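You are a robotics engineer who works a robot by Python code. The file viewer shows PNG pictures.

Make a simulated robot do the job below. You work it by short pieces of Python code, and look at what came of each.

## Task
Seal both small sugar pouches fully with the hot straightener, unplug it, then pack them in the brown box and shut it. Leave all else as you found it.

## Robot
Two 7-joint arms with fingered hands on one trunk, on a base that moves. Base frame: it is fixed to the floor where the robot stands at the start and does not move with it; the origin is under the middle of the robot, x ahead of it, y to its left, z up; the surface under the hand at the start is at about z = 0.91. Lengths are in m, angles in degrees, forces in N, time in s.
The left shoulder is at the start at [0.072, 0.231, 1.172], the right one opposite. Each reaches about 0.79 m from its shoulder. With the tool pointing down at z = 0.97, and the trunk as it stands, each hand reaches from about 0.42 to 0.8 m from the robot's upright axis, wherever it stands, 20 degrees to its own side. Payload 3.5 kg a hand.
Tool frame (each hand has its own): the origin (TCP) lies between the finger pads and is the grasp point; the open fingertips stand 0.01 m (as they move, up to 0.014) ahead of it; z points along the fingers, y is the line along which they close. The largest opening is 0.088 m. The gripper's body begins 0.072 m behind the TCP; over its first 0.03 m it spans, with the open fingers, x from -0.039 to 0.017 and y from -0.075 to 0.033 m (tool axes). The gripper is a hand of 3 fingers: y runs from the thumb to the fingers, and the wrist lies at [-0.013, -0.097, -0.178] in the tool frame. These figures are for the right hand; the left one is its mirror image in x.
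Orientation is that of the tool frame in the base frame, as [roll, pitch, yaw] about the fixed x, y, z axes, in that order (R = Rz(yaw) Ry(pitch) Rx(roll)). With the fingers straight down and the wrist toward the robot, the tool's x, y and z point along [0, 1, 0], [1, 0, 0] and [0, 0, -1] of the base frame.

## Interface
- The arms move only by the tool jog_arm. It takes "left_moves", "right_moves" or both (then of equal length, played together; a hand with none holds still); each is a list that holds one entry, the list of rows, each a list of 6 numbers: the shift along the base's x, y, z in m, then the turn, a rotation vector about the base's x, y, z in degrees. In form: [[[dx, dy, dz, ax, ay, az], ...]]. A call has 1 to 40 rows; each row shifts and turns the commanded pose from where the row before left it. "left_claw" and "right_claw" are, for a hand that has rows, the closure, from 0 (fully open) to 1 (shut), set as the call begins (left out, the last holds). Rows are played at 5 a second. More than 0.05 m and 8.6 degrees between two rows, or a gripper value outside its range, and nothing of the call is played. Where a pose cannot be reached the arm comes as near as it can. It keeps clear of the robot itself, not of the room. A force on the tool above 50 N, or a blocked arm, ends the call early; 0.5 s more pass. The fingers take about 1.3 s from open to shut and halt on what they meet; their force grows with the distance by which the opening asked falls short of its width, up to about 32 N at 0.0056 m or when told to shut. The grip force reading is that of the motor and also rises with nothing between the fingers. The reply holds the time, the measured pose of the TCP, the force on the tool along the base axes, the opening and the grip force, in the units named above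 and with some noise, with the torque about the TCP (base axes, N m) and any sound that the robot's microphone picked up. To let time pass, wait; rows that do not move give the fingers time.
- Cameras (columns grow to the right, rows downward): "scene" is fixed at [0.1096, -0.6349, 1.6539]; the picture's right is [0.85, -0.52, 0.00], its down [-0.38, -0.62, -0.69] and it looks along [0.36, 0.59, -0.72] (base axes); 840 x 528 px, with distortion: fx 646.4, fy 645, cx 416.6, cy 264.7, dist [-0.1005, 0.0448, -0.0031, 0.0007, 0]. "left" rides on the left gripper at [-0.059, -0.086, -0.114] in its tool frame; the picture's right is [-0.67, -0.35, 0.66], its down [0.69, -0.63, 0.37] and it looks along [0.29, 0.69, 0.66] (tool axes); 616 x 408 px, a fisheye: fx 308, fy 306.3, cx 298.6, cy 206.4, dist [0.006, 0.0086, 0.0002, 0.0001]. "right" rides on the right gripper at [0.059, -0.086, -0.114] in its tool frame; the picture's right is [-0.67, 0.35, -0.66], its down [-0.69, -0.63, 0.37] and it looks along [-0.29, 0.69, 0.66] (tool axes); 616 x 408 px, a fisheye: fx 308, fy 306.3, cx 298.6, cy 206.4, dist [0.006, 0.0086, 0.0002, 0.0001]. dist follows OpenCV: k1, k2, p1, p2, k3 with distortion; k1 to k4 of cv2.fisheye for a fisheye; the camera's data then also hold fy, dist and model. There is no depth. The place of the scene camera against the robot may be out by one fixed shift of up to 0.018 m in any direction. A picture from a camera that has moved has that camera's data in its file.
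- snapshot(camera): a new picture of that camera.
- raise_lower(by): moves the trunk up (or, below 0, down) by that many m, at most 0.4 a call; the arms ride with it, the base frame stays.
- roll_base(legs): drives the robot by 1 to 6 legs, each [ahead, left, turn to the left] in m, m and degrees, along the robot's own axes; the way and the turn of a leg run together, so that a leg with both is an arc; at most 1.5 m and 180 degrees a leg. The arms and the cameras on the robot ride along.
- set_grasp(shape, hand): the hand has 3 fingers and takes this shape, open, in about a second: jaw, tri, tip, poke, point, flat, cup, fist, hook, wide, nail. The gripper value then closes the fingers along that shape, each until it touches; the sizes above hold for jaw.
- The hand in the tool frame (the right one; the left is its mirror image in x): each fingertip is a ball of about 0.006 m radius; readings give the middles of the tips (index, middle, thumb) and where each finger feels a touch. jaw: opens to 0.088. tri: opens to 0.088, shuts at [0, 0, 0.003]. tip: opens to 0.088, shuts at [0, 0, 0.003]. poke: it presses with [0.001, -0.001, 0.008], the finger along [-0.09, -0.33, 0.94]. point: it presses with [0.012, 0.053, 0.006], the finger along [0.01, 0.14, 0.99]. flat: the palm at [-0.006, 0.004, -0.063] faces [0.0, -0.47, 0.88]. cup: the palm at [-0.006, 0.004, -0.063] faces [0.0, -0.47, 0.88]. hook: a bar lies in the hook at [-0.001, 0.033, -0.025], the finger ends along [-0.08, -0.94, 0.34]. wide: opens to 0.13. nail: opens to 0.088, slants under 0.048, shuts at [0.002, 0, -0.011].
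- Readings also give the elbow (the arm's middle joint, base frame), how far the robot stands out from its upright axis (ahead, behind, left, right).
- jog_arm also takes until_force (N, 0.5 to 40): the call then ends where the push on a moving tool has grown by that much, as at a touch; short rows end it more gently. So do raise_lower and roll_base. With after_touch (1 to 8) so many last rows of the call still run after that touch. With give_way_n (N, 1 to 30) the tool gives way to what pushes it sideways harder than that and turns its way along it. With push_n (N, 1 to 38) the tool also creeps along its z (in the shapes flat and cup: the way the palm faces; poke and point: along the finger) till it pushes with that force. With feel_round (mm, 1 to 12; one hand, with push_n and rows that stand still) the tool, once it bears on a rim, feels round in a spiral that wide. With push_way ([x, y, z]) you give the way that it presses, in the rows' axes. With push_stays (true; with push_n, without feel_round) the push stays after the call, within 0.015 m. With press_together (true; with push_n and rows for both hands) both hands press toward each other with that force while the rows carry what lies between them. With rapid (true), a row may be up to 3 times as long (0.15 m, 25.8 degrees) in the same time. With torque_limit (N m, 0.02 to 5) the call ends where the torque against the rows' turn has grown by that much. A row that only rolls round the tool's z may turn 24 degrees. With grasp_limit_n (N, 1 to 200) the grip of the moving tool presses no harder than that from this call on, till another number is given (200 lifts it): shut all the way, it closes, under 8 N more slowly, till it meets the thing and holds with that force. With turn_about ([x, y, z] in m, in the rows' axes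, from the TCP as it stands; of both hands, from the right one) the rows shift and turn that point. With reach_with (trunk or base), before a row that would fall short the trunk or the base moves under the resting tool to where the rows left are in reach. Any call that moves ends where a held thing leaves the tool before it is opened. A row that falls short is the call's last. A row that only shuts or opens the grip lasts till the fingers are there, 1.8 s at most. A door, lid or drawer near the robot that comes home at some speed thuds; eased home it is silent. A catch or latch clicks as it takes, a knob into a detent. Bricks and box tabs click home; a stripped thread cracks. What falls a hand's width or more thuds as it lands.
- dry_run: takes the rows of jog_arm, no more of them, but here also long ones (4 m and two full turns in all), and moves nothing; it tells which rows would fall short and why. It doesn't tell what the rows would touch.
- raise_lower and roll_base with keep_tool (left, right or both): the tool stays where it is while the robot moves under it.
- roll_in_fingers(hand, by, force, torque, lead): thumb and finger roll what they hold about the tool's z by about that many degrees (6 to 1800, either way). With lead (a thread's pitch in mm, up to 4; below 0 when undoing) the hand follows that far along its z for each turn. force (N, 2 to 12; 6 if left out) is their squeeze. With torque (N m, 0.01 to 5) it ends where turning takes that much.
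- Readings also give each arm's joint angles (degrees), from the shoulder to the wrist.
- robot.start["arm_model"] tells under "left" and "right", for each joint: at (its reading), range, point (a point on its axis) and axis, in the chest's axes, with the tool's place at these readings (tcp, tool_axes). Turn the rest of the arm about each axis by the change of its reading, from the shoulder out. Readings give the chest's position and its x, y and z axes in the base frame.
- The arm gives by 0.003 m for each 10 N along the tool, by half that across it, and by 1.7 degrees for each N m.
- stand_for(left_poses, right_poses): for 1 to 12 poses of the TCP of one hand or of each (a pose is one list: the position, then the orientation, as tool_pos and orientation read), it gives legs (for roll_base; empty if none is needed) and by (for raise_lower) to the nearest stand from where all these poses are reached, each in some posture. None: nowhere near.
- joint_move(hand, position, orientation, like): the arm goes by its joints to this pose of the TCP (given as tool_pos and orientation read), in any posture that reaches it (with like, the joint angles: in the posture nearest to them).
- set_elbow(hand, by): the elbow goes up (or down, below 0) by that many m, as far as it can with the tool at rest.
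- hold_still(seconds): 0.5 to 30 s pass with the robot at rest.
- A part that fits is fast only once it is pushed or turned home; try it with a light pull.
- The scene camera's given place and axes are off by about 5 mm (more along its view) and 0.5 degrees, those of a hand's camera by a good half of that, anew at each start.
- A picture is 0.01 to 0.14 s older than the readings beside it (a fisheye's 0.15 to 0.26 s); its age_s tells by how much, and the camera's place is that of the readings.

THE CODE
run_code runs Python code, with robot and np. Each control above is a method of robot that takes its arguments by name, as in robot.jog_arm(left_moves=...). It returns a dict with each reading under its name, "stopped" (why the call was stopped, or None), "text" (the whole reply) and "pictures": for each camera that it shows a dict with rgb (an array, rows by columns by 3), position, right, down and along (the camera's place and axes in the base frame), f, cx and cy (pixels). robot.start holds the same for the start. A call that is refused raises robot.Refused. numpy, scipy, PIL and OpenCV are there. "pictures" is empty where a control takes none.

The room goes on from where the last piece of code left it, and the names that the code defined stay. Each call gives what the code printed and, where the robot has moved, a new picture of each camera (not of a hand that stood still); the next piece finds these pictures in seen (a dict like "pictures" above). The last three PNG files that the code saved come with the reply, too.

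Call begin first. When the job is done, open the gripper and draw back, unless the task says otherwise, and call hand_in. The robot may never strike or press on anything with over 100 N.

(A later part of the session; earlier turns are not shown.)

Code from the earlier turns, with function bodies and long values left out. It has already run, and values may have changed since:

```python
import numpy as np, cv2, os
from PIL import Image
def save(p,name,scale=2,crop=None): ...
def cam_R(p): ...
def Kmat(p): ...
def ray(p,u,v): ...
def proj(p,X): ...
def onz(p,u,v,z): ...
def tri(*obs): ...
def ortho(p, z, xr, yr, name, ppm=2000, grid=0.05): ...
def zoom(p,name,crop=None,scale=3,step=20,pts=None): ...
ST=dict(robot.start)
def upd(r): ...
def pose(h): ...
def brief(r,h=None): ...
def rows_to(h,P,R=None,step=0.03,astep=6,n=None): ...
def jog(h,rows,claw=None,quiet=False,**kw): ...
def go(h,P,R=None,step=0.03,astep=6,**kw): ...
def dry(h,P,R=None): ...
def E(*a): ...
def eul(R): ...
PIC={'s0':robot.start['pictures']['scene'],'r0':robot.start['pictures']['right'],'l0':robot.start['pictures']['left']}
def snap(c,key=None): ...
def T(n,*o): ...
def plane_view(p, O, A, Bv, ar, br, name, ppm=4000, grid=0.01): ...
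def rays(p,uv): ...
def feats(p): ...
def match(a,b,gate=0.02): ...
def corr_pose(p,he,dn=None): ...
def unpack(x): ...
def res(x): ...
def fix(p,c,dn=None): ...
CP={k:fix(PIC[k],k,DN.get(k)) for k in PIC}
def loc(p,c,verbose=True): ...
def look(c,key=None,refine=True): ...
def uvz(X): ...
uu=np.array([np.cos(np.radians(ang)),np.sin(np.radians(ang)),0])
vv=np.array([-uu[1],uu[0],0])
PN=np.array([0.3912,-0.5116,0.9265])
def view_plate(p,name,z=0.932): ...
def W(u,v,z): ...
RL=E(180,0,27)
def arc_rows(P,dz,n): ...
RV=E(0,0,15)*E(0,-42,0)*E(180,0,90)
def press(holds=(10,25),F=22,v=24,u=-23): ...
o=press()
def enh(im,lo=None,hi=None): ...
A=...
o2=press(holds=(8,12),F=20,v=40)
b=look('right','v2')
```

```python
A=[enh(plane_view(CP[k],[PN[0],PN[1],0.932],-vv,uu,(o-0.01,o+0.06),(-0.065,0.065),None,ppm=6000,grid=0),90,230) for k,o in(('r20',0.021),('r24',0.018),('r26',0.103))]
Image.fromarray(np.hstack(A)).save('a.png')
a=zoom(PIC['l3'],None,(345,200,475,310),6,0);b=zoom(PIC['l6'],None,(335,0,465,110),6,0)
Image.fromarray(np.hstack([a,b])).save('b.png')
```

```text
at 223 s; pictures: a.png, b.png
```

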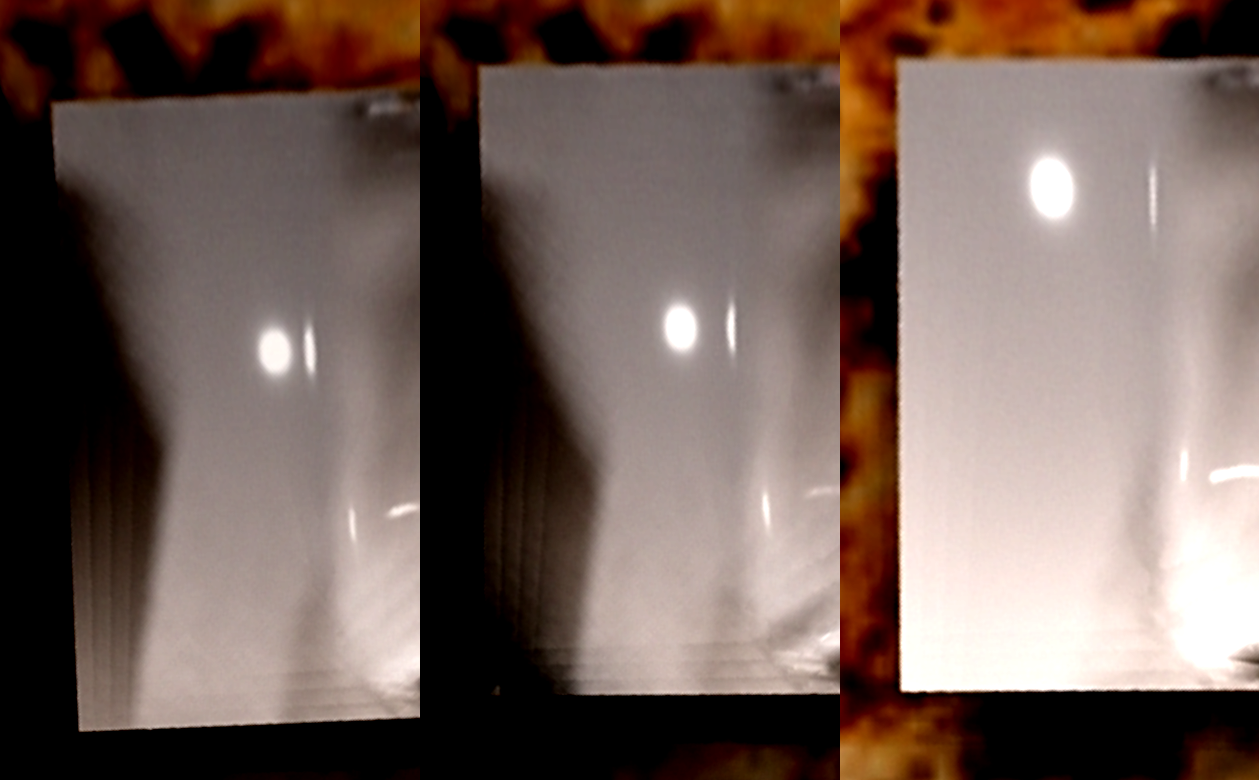

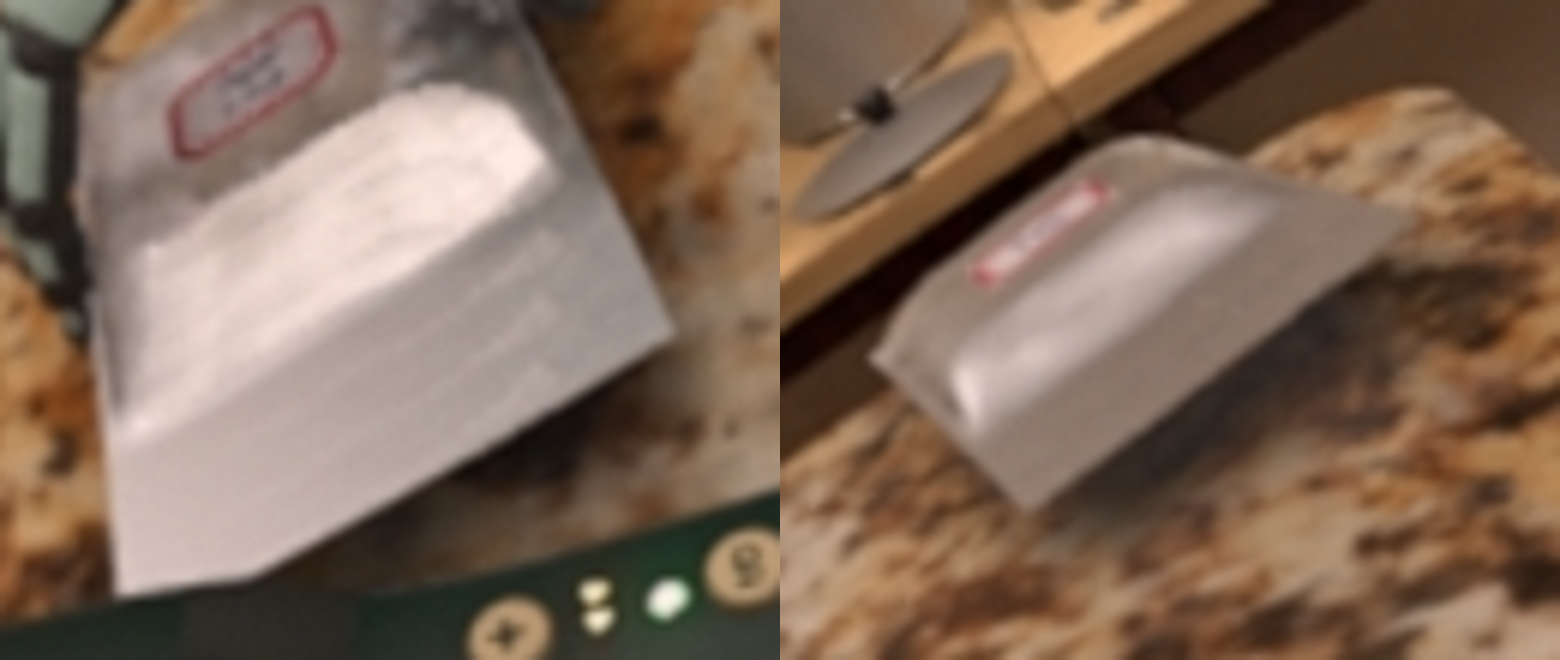

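```python
r=go('left',W(-60,30,1.04),RL,step=0.015,quiet=True)
r=brief(robot.set_grasp(shape='poke',hand='left'),'left');print(r['left_fingertips'])
r=go('left',W(-114,23,1.04),RL,step=0.015,quiet=True)
r=go('left',W(-114,23,0.998),RL,step=0.01)
print(r['left_fingertips'])
q=look('left','l7');zoom(q,'a.png',(230,150,480,350),5)
p=look('right','v3');zoom(p,'b.png',(0,0,250,200),4)
```

```text
t 225.6 stopped: None
  left [0.3363, -0.4735, 1.0377] [179.9, 0.2, 27.1] F [-0.1, 1.2, 0.9] T [-0.01, -0.02, 0.0] gap 0.0 grip 0.0 q [82.9, 54.1, -55.0, 95.9, 108.7, -77.0, 26.0] elb [0.1646, -0.1362, 1.1576]
[[-0.0014, 0.0048, 0.0041], [0.0083, -0.0025, -0.0371], [-0.0091, 0.0019, -0.0296]]
t 228.3 stopped: None
  left [0.2807, -0.4741, 0.9982] [179.8, -0.1, 26.8] F [-0.5, 0.5, 0.0] T [0.0, 0.03, 0.0] gap 0.0 grip 0.1 q [77.4, 57.8, -56.7, 111.0, 99.4, -72.6, 35.5] elb [0.1495, -0.1101, 1.141]
   | left joints allow a turn about the tool's z of: [90.0, -140.0]
[[-0.0023, 0.0014, 0.003], [0.0085, -0.0023, -0.0395], [-0.0054, -0.0022, -0.0337]]
loc 993 [-0.5  0.6  2.6] [ 0.01  0.01 -0.03]
loc 127 [ 1.7  0.  -0.2] [-0.03 -0.05 -0.01]
at 228 s; pictures: scene, left, a.png, b.png
```

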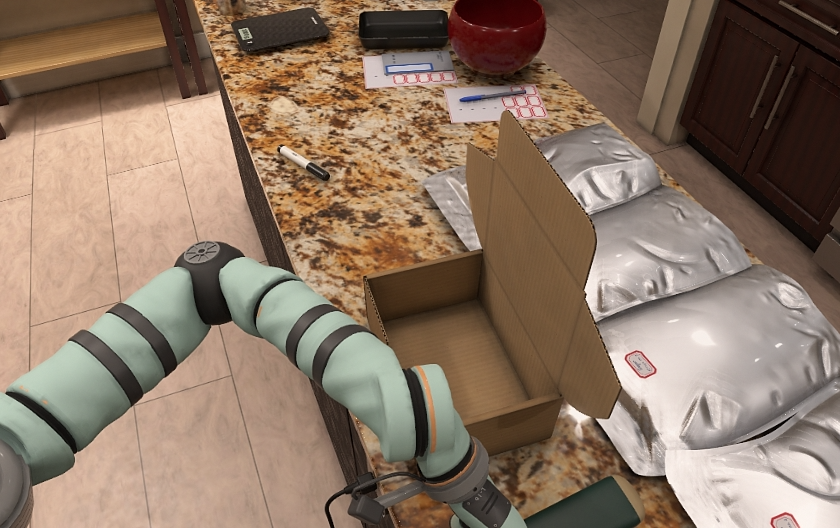

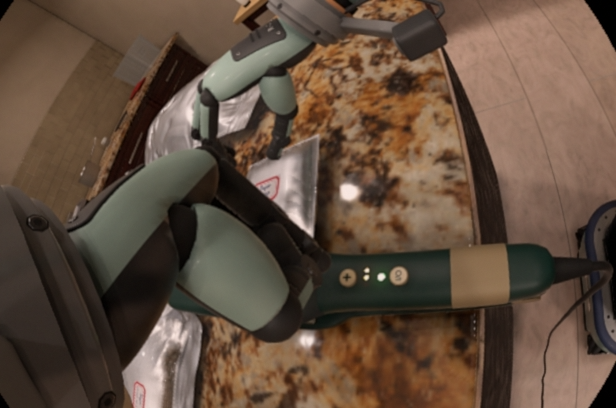

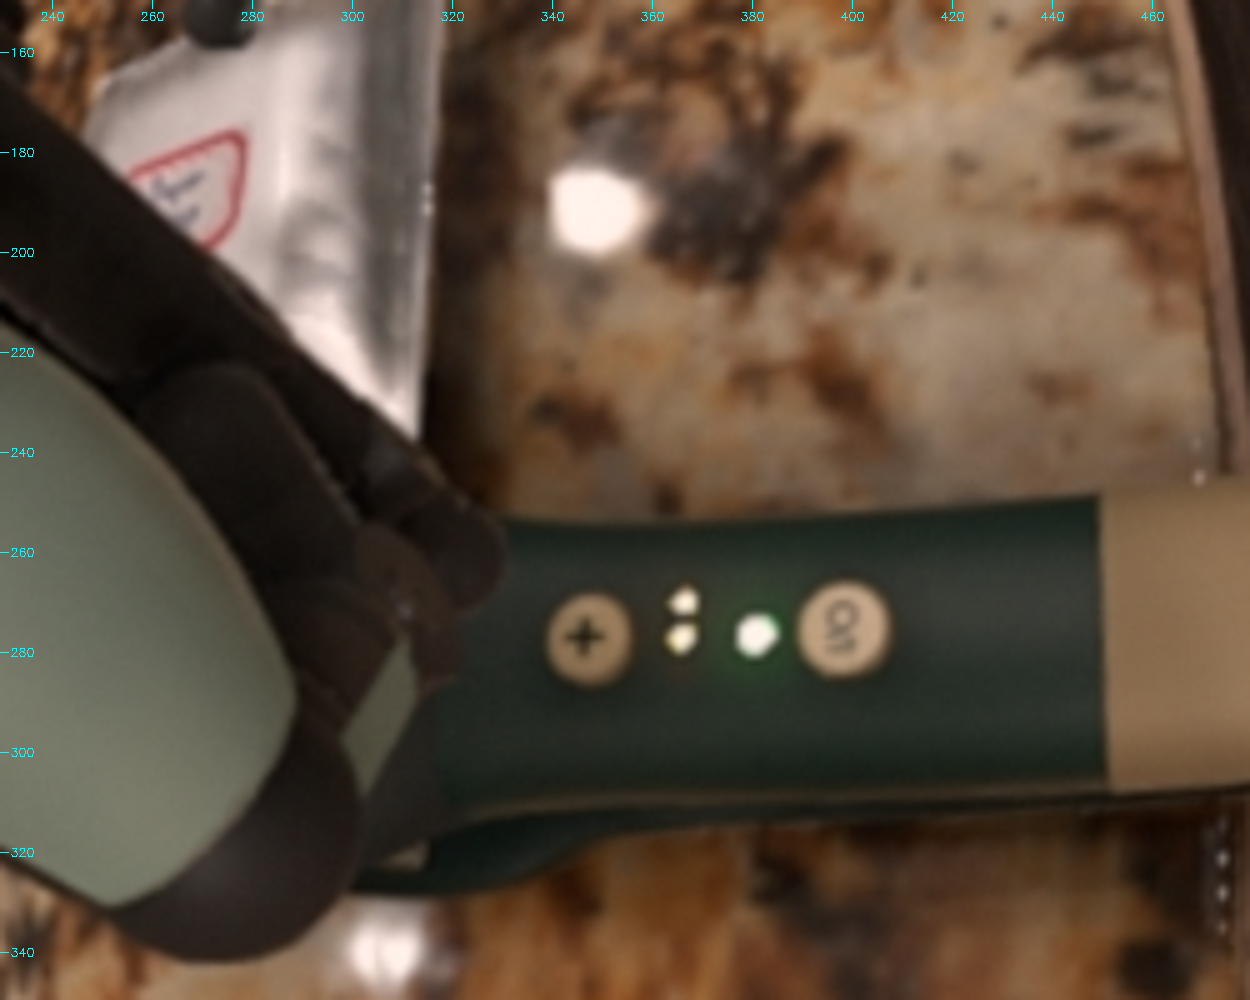

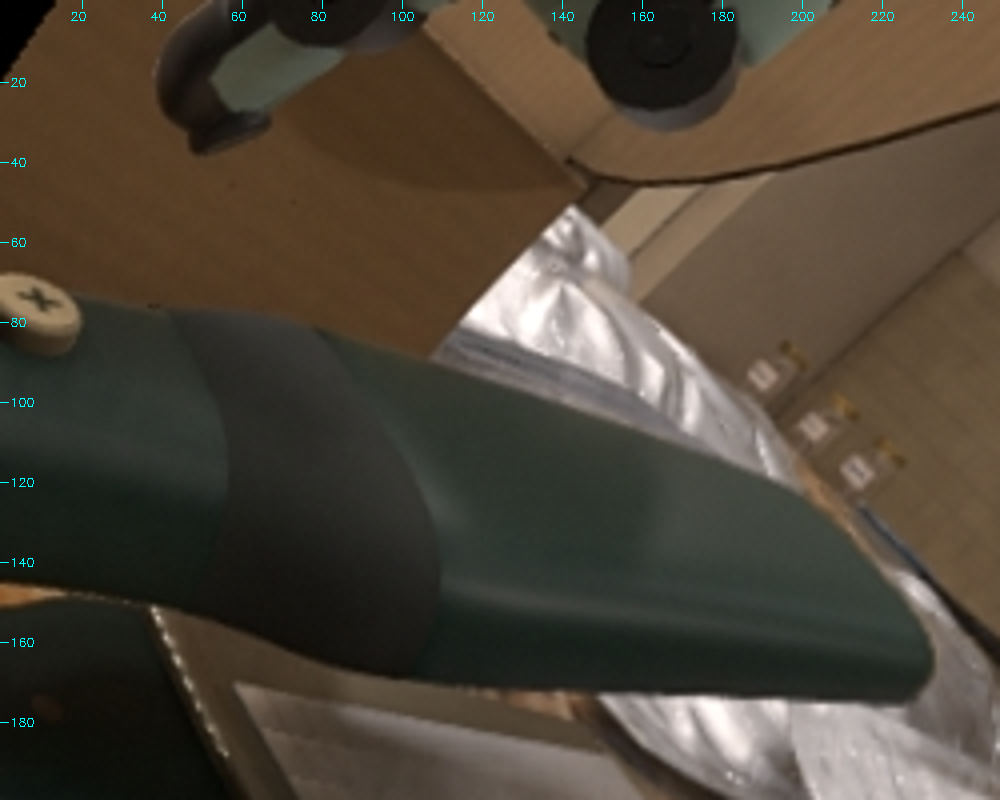

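```python
X,e=tri((CP['l7'],347,276.5),(CP['v3'],9.3,73.7));print(uvz(X),e)
P,R=pose('left');tip=P+R.apply([-0.0017,0.001,0.003]);print('tip',uvz(tip))
off=R.apply([-0.0017,0.001,0.003])
PB=X.copy()
r=go('left',PB-off+np.array([0,0,0.011])-uu*0.001,RL,step=0.004)
p=look('right','v4');zoom(p,'a.png',(0,0,250,200),4)
r=jog('left',[np.r_[uu*0.0002+[0,0,-0.001],0,0,0]]*12,until_force=3.5)
print(uvz(pose('left')[0]))
p=snap('right');zoom(p,'b.png',(0,0,250,200),4)
q=snap('left');zoom(q,'c.png',(230,150,480,350),4)
```

```text
[-115.3   23.6  971.6] [[-0.1, -0.0], [-0.2, 0.0]]
tip [-115.4   20.2  995.2]
t 229.4 stopped: None
  left [0.2805, -0.4691, 0.9857] [-179.9, 0.2, 26.8] F [0.2, -0.8, 0.3] T [0.01, 0.02, 0.0] gap 0.0 grip 0.1 q [75.8, 57.8, -57.1, 110.9, 98.5, -71.7, 34.5] elb [0.1493, -0.1102, 1.1335]
   | left joints allow a turn about the tool's z of: [90.0, -140.0]
loc 121 [ 1.9  0.1 -0. ] [ 0.   -0.04 -0.06]
t 232.0 stopped: None
  left [0.2816, -0.47, 0.9758] [-179.9, 0.2, 26.8] F [0.6, -1.1, 3.5] T [0.0, 0.03, -0.02] gap 0.0 grip 0.1 q [74.7, 57.2, -57.3, 110.4, 97.0, -70.8, 33.7] elb [0.1482, -0.1096, 1.1278]
   | left_touch: [[-0.0013, 0.0016, 0.0073], -, -]
   | left joints allow a turn about the tool's z of: [90.0, -140.0]
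   | heard: click
[-114.3   26.1  975.8]
at 232 s; pictures: scene, left, a.png, b.png, c.png
```

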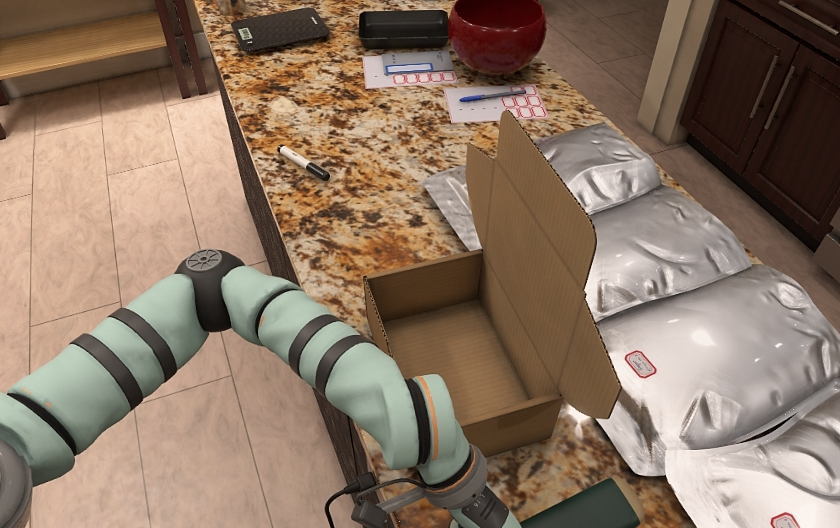

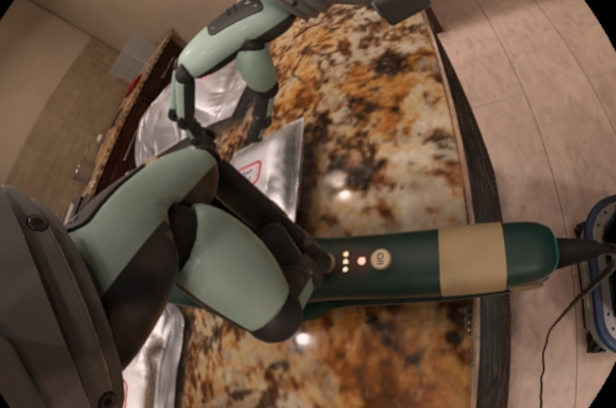

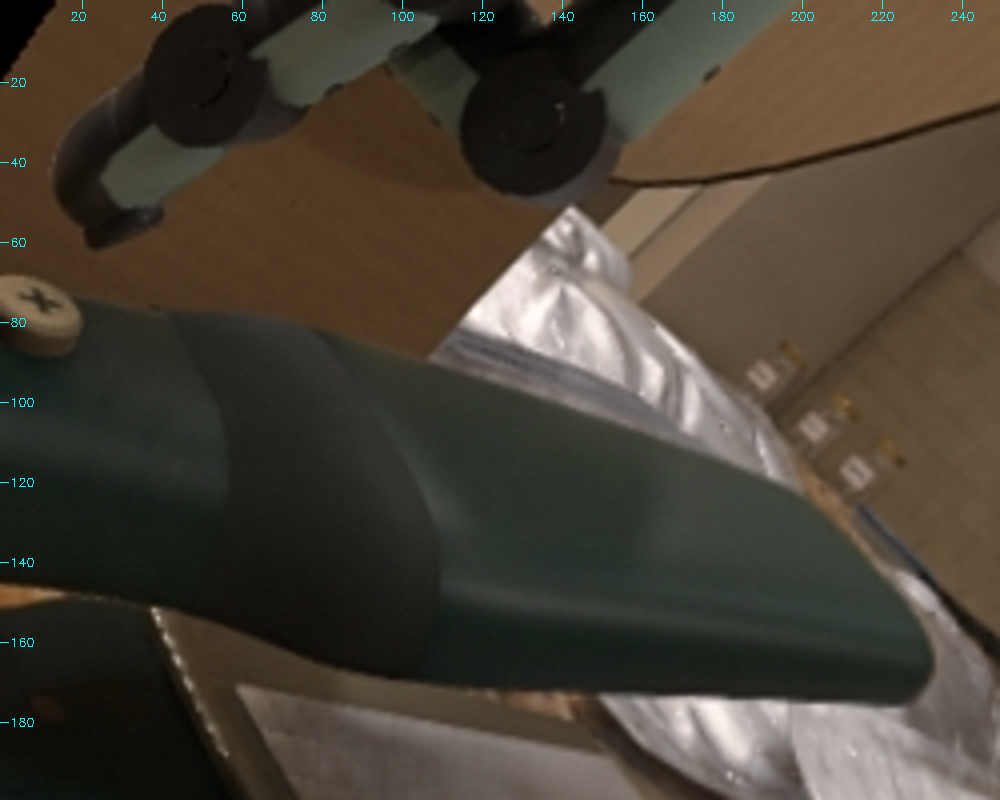

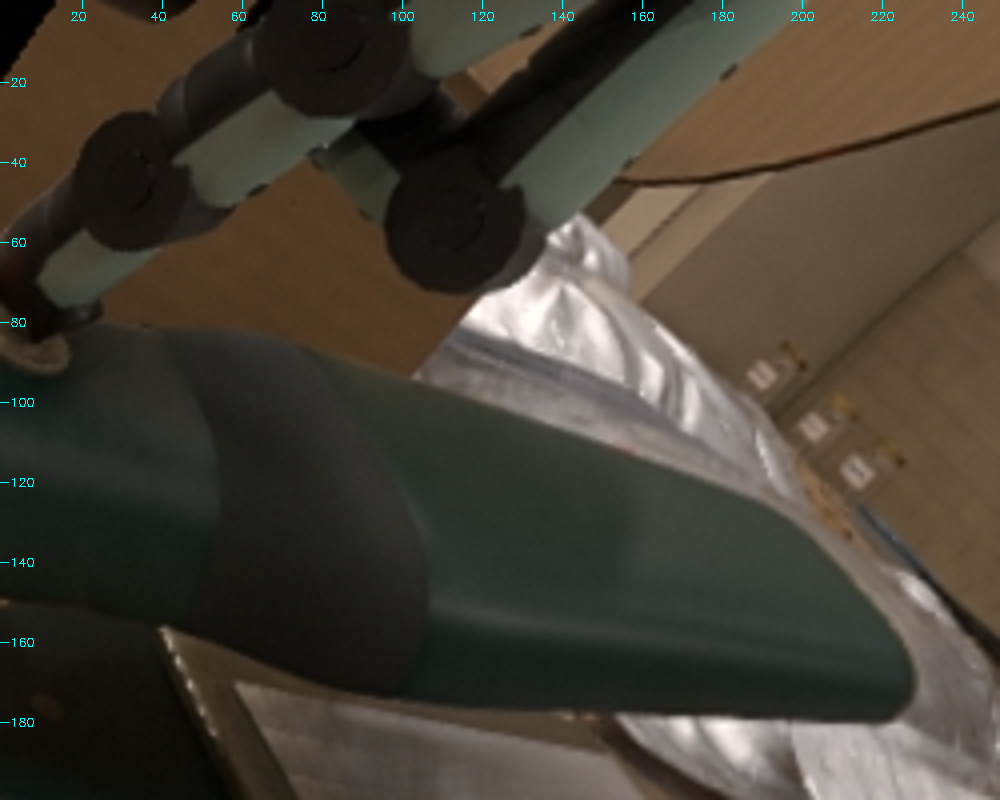

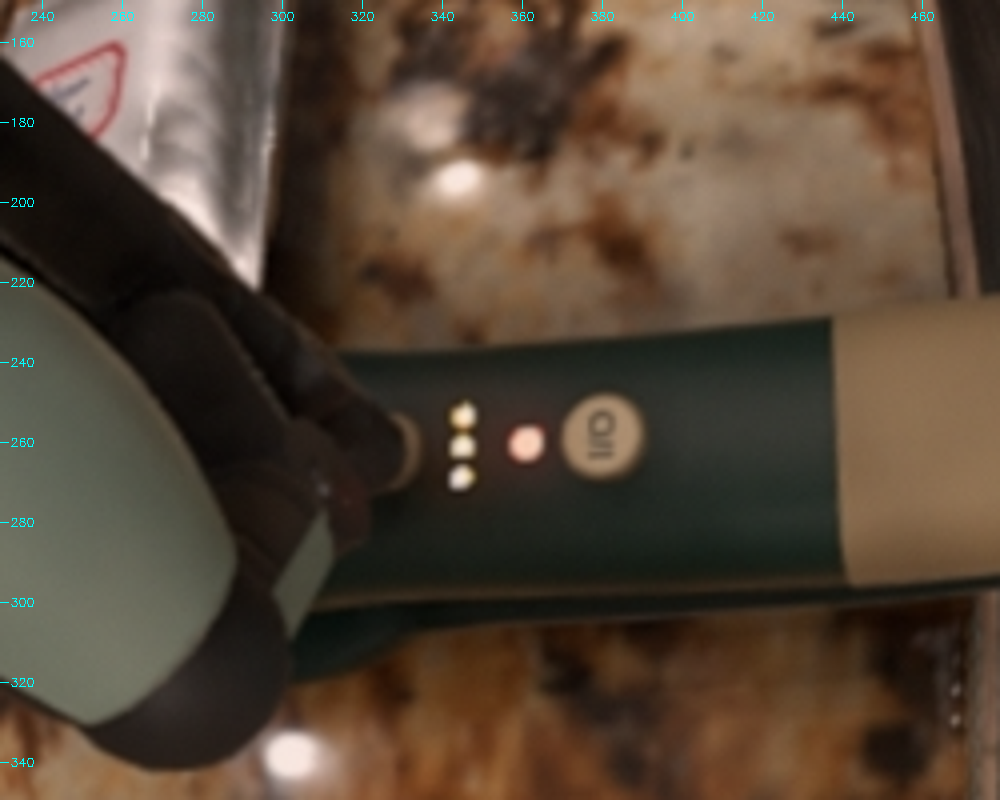

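```python
r=jog('left',[[0,0,0.006,0,0,0]]*2+[[0,0,0.015,0,0,0]]*4,quiet=True)
r=upd(robot.set_grasp(shape='jaw',hand='left'))
r=go('left',W(-23,24,1.03),RL,step=0.015,claw=1)
ims=[]
def led(q):
    u,v=proj(fix(q,'l'),W(-130,24,0.968));u=int(u);v=int(v)
    return zoom(q,None,(u-40,v-25,u+40,v+25),3,0)
for i in range(8):
    q=snap('left');im=led(q);cv2.putText(im,'%.0f'%ST['clock'],(5,20),0,0.6,(255,255,0),1);ims.append(im)
    upd(robot.hold_still(seconds=3))
Image.fromarray(np.vstack([np.hstack(ims[:4]),np.hstack(ims[4:])])).save('a.png')
```

```text
t 236.7 stopped: None
  left [0.3709, -0.4851, 1.0292] [-179.7, -0.2, 27.1] F [-0.1, -0.3, -0.3] T [-0.01, -0.05, 0.0] gap 0.0508 grip 0.1 q [84.1, 48.6, -55.8, 85.2, 108.7, -77.1, 19.9] elb [0.1747, -0.1588, 1.1549]
   | left joints allow a turn about the tool's z of: [70.0, -140.0]
at 261 s; pictures: scene, left, a.png
```

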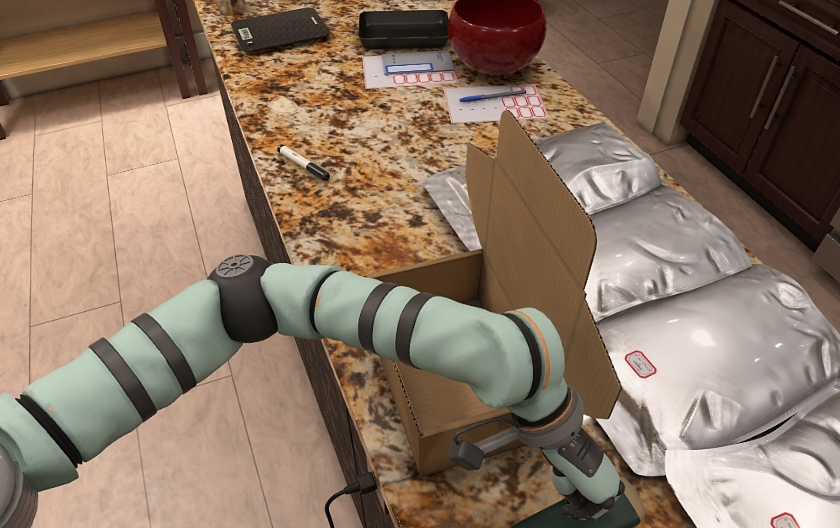

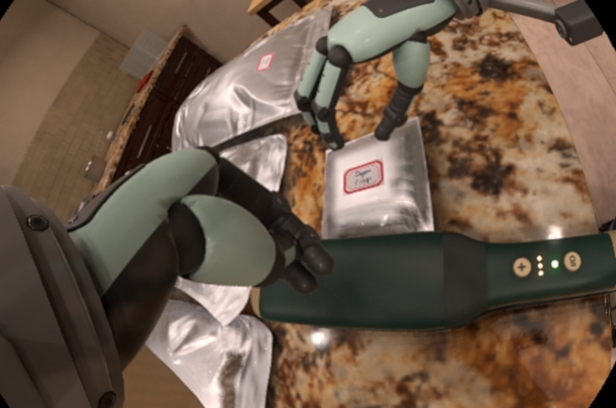

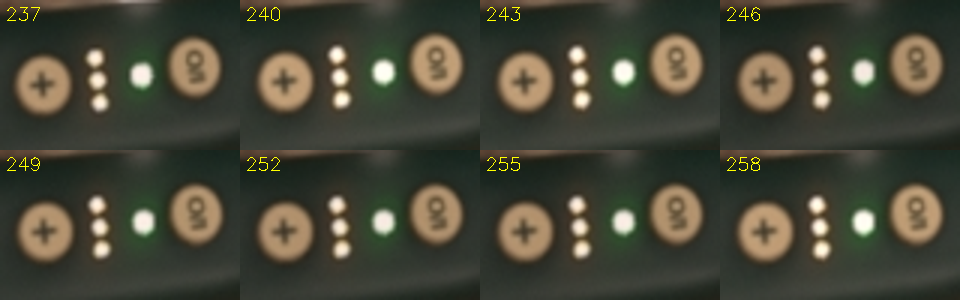

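```python
o3=press(holds=(16,),F=19,v=27)
b=look('right','v5')
zoom(b,'b.png',(0,120,280,408),4)
```

```text
['heard: click']
t 266.5 stopped: stopped in row 10 (left hand): the force on the tool changed by as much as was asked; the commanded pose now lies on the row's line, as far along as the tool got
  left [0.3802, -0.4829, 0.9547] [-179.9, 0.3, 27.3] F [-0.3, -0.5, 4.1] T [0.0, 0.01, 0.05] gap 0.0 grip 32.5 q [76.5, 45.5, -56.4, 82.5, 101.8, -70.1, 13.8] elb [0.1706, -0.1654, 1.1083]
   | left_touch: [[-0.0061, -0.002, -0.0023], -, -]
   | left joints allow a turn about the tool's z of: [60.0, -150.0]
   | stopped in row 10 (left hand): the force on the tool changed by as much as was asked; the commanded pose now lies on the row's line, as far along as the tool got
touch [-14.8  26.9 954.7]
t 269.8 stopped: None
  left [0.3794, -0.4858, 0.9533] [-180.0, 0.3, 27.4] F [2.2, -1.6, 18.7] T [0.14, 0.11, 0.02] gap 0.0 grip 32.0 q [76.3, 45.0, -56.3, 81.7, 101.5, -69.7, 13.3] elb [0.1715, -0.1662, 1.1089]
   | left_mean force: [2.47, -2.34, 17.2]
   | left_touch: [[-0.0058, -0.0058, -0.0023], [0.0055, -0.0084, 0.0017], -]
   | right_mean force: [0.04, -0.12, -0.04]
   | left joints allow a turn about the tool's z of: [60.0, -150.0]
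pressed [-15.2  23.9 953.3]
t 272.6 stopped: None
  left [0.3717, -0.4821, 1.0081] [-180.0, 0.2, 27.4] F [0.3, -0.6, 0.7] T [0.01, -0.02, -0.02] gap 0.0 grip 32.2 q [81.4, 48.5, -55.3, 85.6, 106.8, -75.2, 18.6] elb [0.1728, -0.1579, 1.1401]
   | left joints allow a turn about the tool's z of: [70.0, -140.0]
loc 107 [ 0.1  0.6 -0.1] [ 0.03  0.   -0.02]
at 273 s; pictures: scene, left, b.png
```

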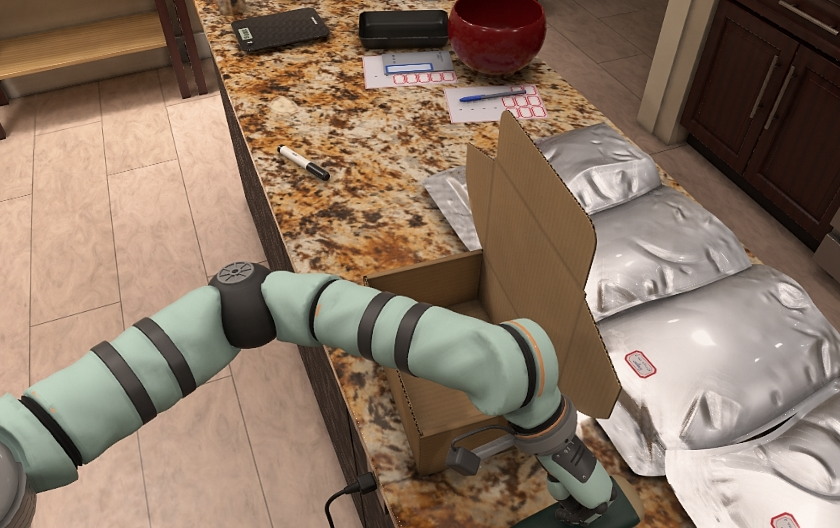

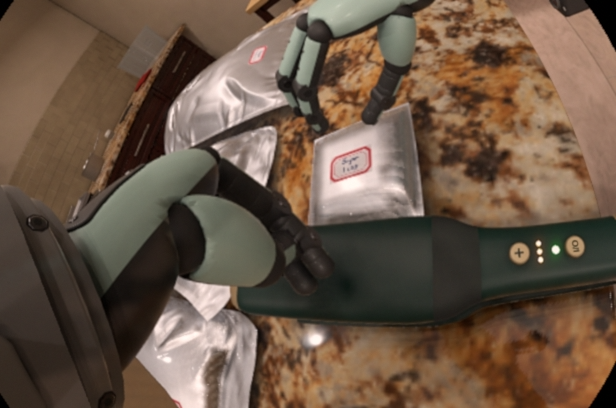

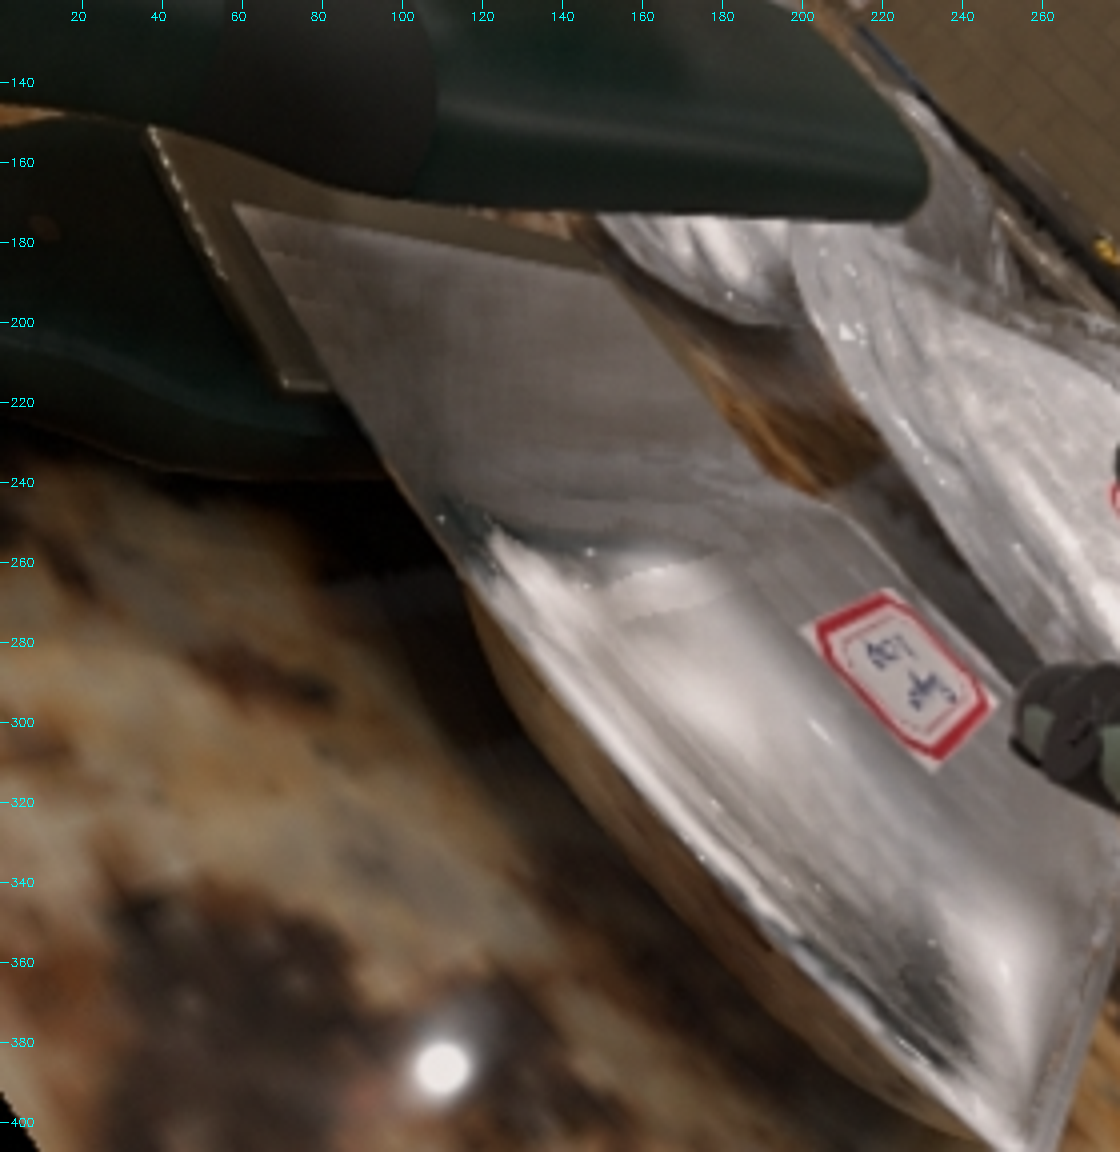

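```python
PIC['pr_a']=o[1];PIC['pr_b']=o2[1];PIC['pr_c']=o3[0]
r=go('left',W(-23,30,1.03),RL,step=0.01,quiet=True)
r=go('right',W(-5,-90,1.005),E(180,0,82.1),step=0.015,quiet=True)
r=jog('right',[[0]*6]*4,claw=0.0,quiet=True)
r=go('right',W(3,-72,0.97),E(180,0,82.1),step=0.01,quiet=True)
r=go('right',W(3,-72,0.9255),E(180,0,82.1),step=0.006,until_force=4,quiet=True)
r=jog('right',[[0]*6]*5,claw=0.35,grasp_limit_n=6)
r=jog('right',[np.r_[-vv*0.006,0,0,0]]*20,until_force=5)
p=look('right','r28')
a=plane_view(p,[PN[0],PN[1],0.932],-vv,uu,(0.07,0.19),(-0.065,0.065),None,ppm=7000,grid=0)
Image.fromarray(np.hstack([a,enh(a,130,230)])).save('a.png')
```

```text
t 283.6 stopped: None
  right [0.384, -0.5845, 0.9251] [179.9, 0.1, 82.2] F [-2.0, -0.3, 3.2] T [0.02, 0.1, 0.02] gap 0.1024 grip 6.1 q [70.7, 20.6, -45.4, 79.1, 60.6, -103.6, 87.9] elb [0.0858, -0.7841, 1.0401]
   | left_mean force: [-0.36, -0.03, -0.24]
   | right_mean force: [-0.69, -0.04, 1.07]
   | right_touch: [[0.0064, 0.0499, -0.0064], [-0.0084, 0.049, -0.0048], [0.0007, -0.0557, -0.0069]]
   | right joints allow a turn about the tool's z of: [40.0, -100.0]
t 288.9 stopped: None
  right [0.3678, -0.7015, 0.9256] [180.0, 0.1, 82.0] F [1.1, 1.0, 1.5] T [0.04, 0.06, 0.02] gap 0.1039 grip 5.7 q [61.9, 36.3, -39.0, 90.2, 65.2, -100.6, 79.2] elb [0.0463, -0.867, 1.0299]
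   | right_touch: [[0.006, 0.0495, -0.0077], [-0.0091, 0.0492, -0.005], [0.0008, -0.0555, -0.0064]]
   | right joints allow a turn about the tool's z of: [70.0, -110.0]
loc 1134 [1.2 2.  0.3] [ 0.02 -0.09  0.04]
at 289 s; pictures: scene, right, left, a.png
```

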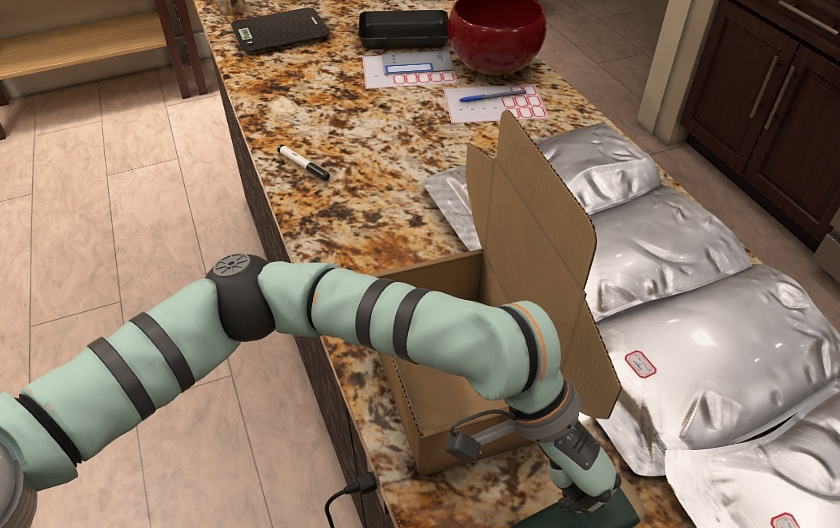

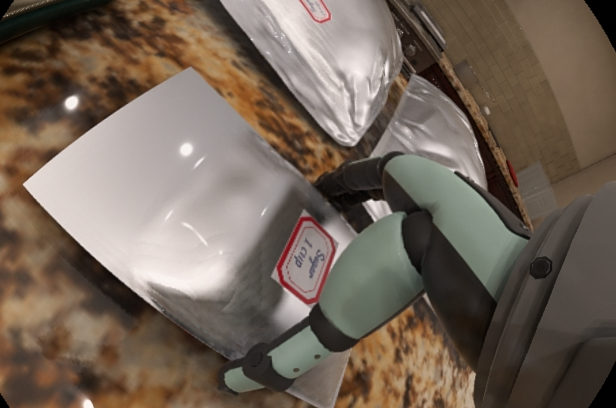

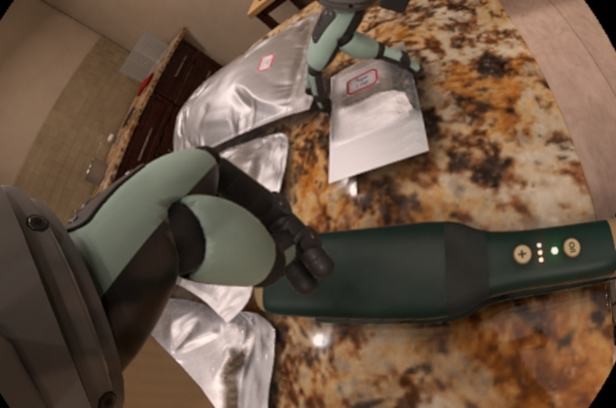

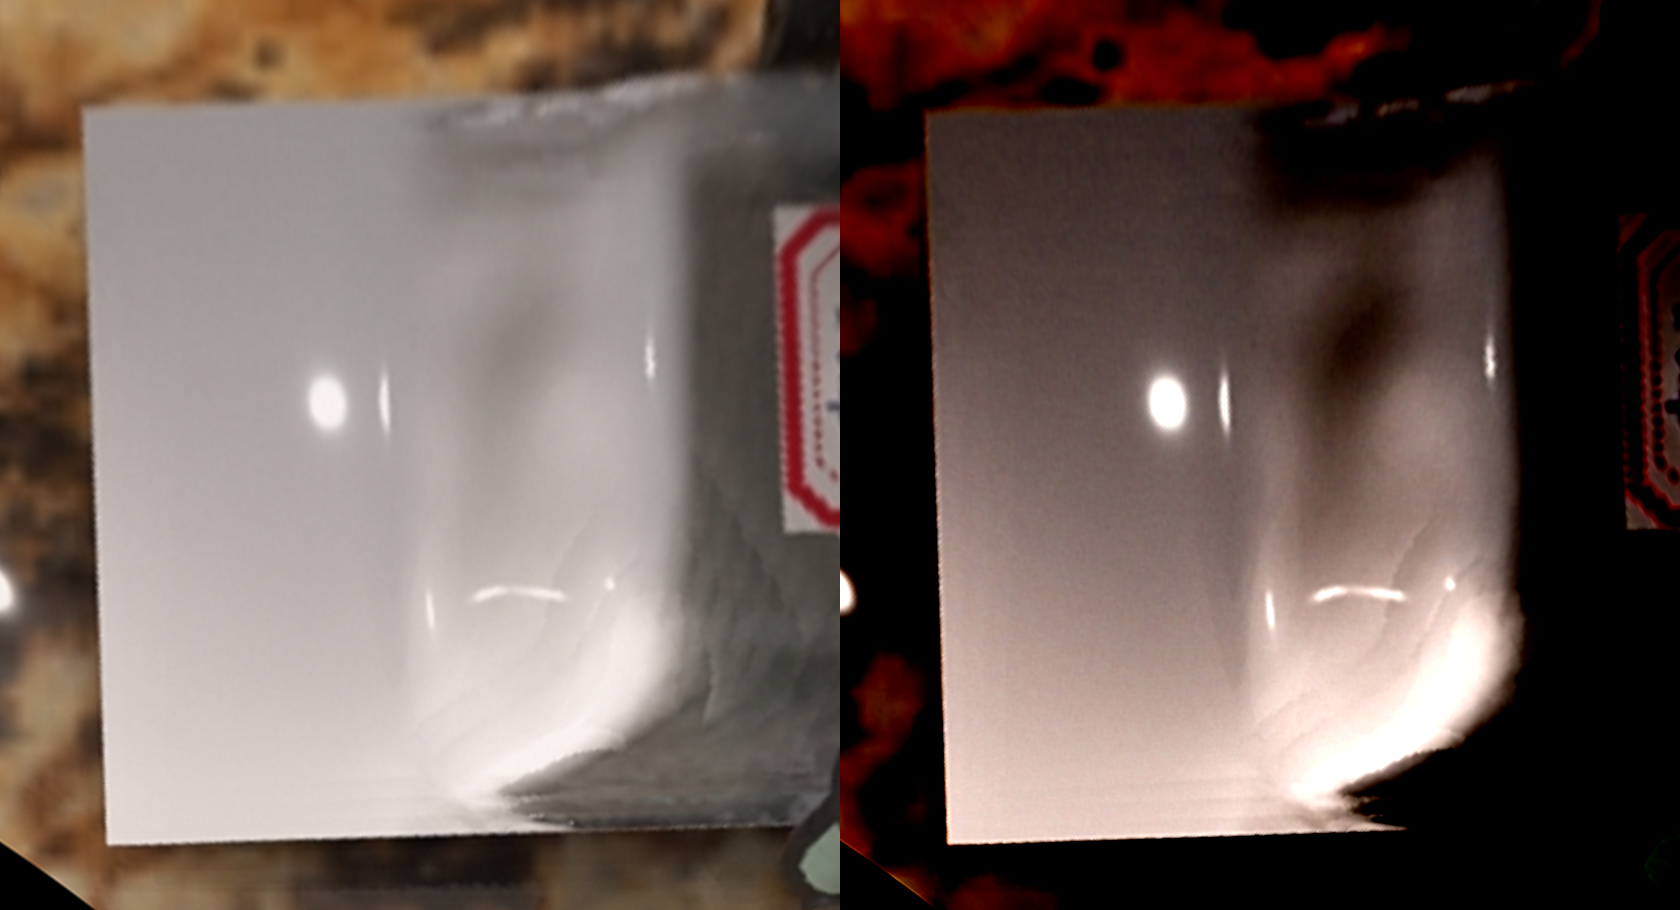

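```python
r=jog('right',[[0]*6]*3,claw=0.05,quiet=True)
r=jog('right',[[0,0,0.015,0,0,0]]*5,quiet=True)
r=jog('right',[[0]*6]*3,claw=0.8,grasp_limit_n=200,quiet=True)
r=go('right',W(-20,-85,0.985),RV,step=0.015)
oe=press(holds=(8,),F=19,v=27)
PIC['pr_e']=oe[0]
ims=[]
for k in ['pr_c','pr_e']:
    CP[k]=loc(PIC[k],'r')
    ims.append(enh(plane_view(CP[k],W(0,-3,0.93),uu,[0,0,1],(-0.13,0.08),(-0.025,0.03),None,ppm=7000,grid=0.005),5,110))
Image.fromarray(np.vstack(ims)).save('a.png')
Image.fromarray(np.vstack([enh(zoom(CP[k],None,(0,160,220,260),6,0),5,110) for k in ['pr_c','pr_e']])).save('b.png')
```

```text
t 297.3 stopped: None
  right [0.3592, -0.5911, 0.9858] [138.0, 0.1, 105.0] F [-0.1, -0.4, -0.1] T [0.01, 0.02, -0.02] gap 0.0248 grip 0.0 q [50.5, 35.2, -43.5, 110.5, 15.4, -60.8, 71.9] elb [0.0102, -0.8754, 0.9786]
   | right joints allow a turn about the tool's z of: [70.0, -200.0]
['heard: click']
t 303.0 stopped: stopped in row 11 (left hand): the force on the tool changed by as much as was asked; the commanded pose now lies on the row's line, as far along as the tool got
  left [0.3821, -0.4823, 0.9541] [179.8, 0.2, 26.7] F [-0.3, -1.0, 2.7] T [0.03, 0.07, 0.02] gap 0.0 grip 32.3 q [75.7, 45.3, -55.6, 82.1, 101.7, -70.1, 12.5] elb [0.1678, -0.1636, 1.1052]
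   | left joints allow a turn about the tool's z of: [60.0, -150.0]
   | stopped in row 11 (left hand): the force on the tool changed by as much as was asked; the commanded pose now lies on the row's line, as far along as the tool got
touch [-13.   27.8 954.1]
t 304.8 stopped: None
  left [0.3823, -0.4838, 0.9507] [179.7, 0.1, 26.8] F [3.6, -1.4, 17.9] T [0.14, 0.14, 0.01] gap 0.0 grip 32.2 q [75.5, 44.8, -55.6, 81.5, 101.4, -69.8, 12.1] elb [0.1703, -0.1655, 1.102]
   | left_mean force: [4.0, -1.9, 15.74]
   | left_touch: [[-0.0065, -0.0047, -0.0018], [0.0055, -0.0095, 0.0023], -]
   | right_mean force: [-0.18, -0.13, -0.01]
   | left joints allow a turn about the tool's z of: [60.0, -150.0]
pressed [-12.6  26.3 950.7]
t 307.4 stopped: None
  left [0.3719, -0.4812, 1.0079] [-180.0, 0.3, 26.7] F [0.4, -0.1, 0.3] T [-0.03, -0.03, 0.02] gap 0.0 grip 31.7 q [80.8, 48.2, -54.6, 85.0, 107.1, -75.6, 17.4] elb [0.1698, -0.1594, 1.1363]
   | left joints allow a turn about the tool's z of: [70.0, -140.0]
loc 145 [-0.1  0.9  0. ] [ 0.04 -0.04  0.03]
loc 573 [0.3 0.4 1.2] [-0.06 -0.02 -0.12]
at 307 s; pictures: scene, right, left, a.png, b.png
```

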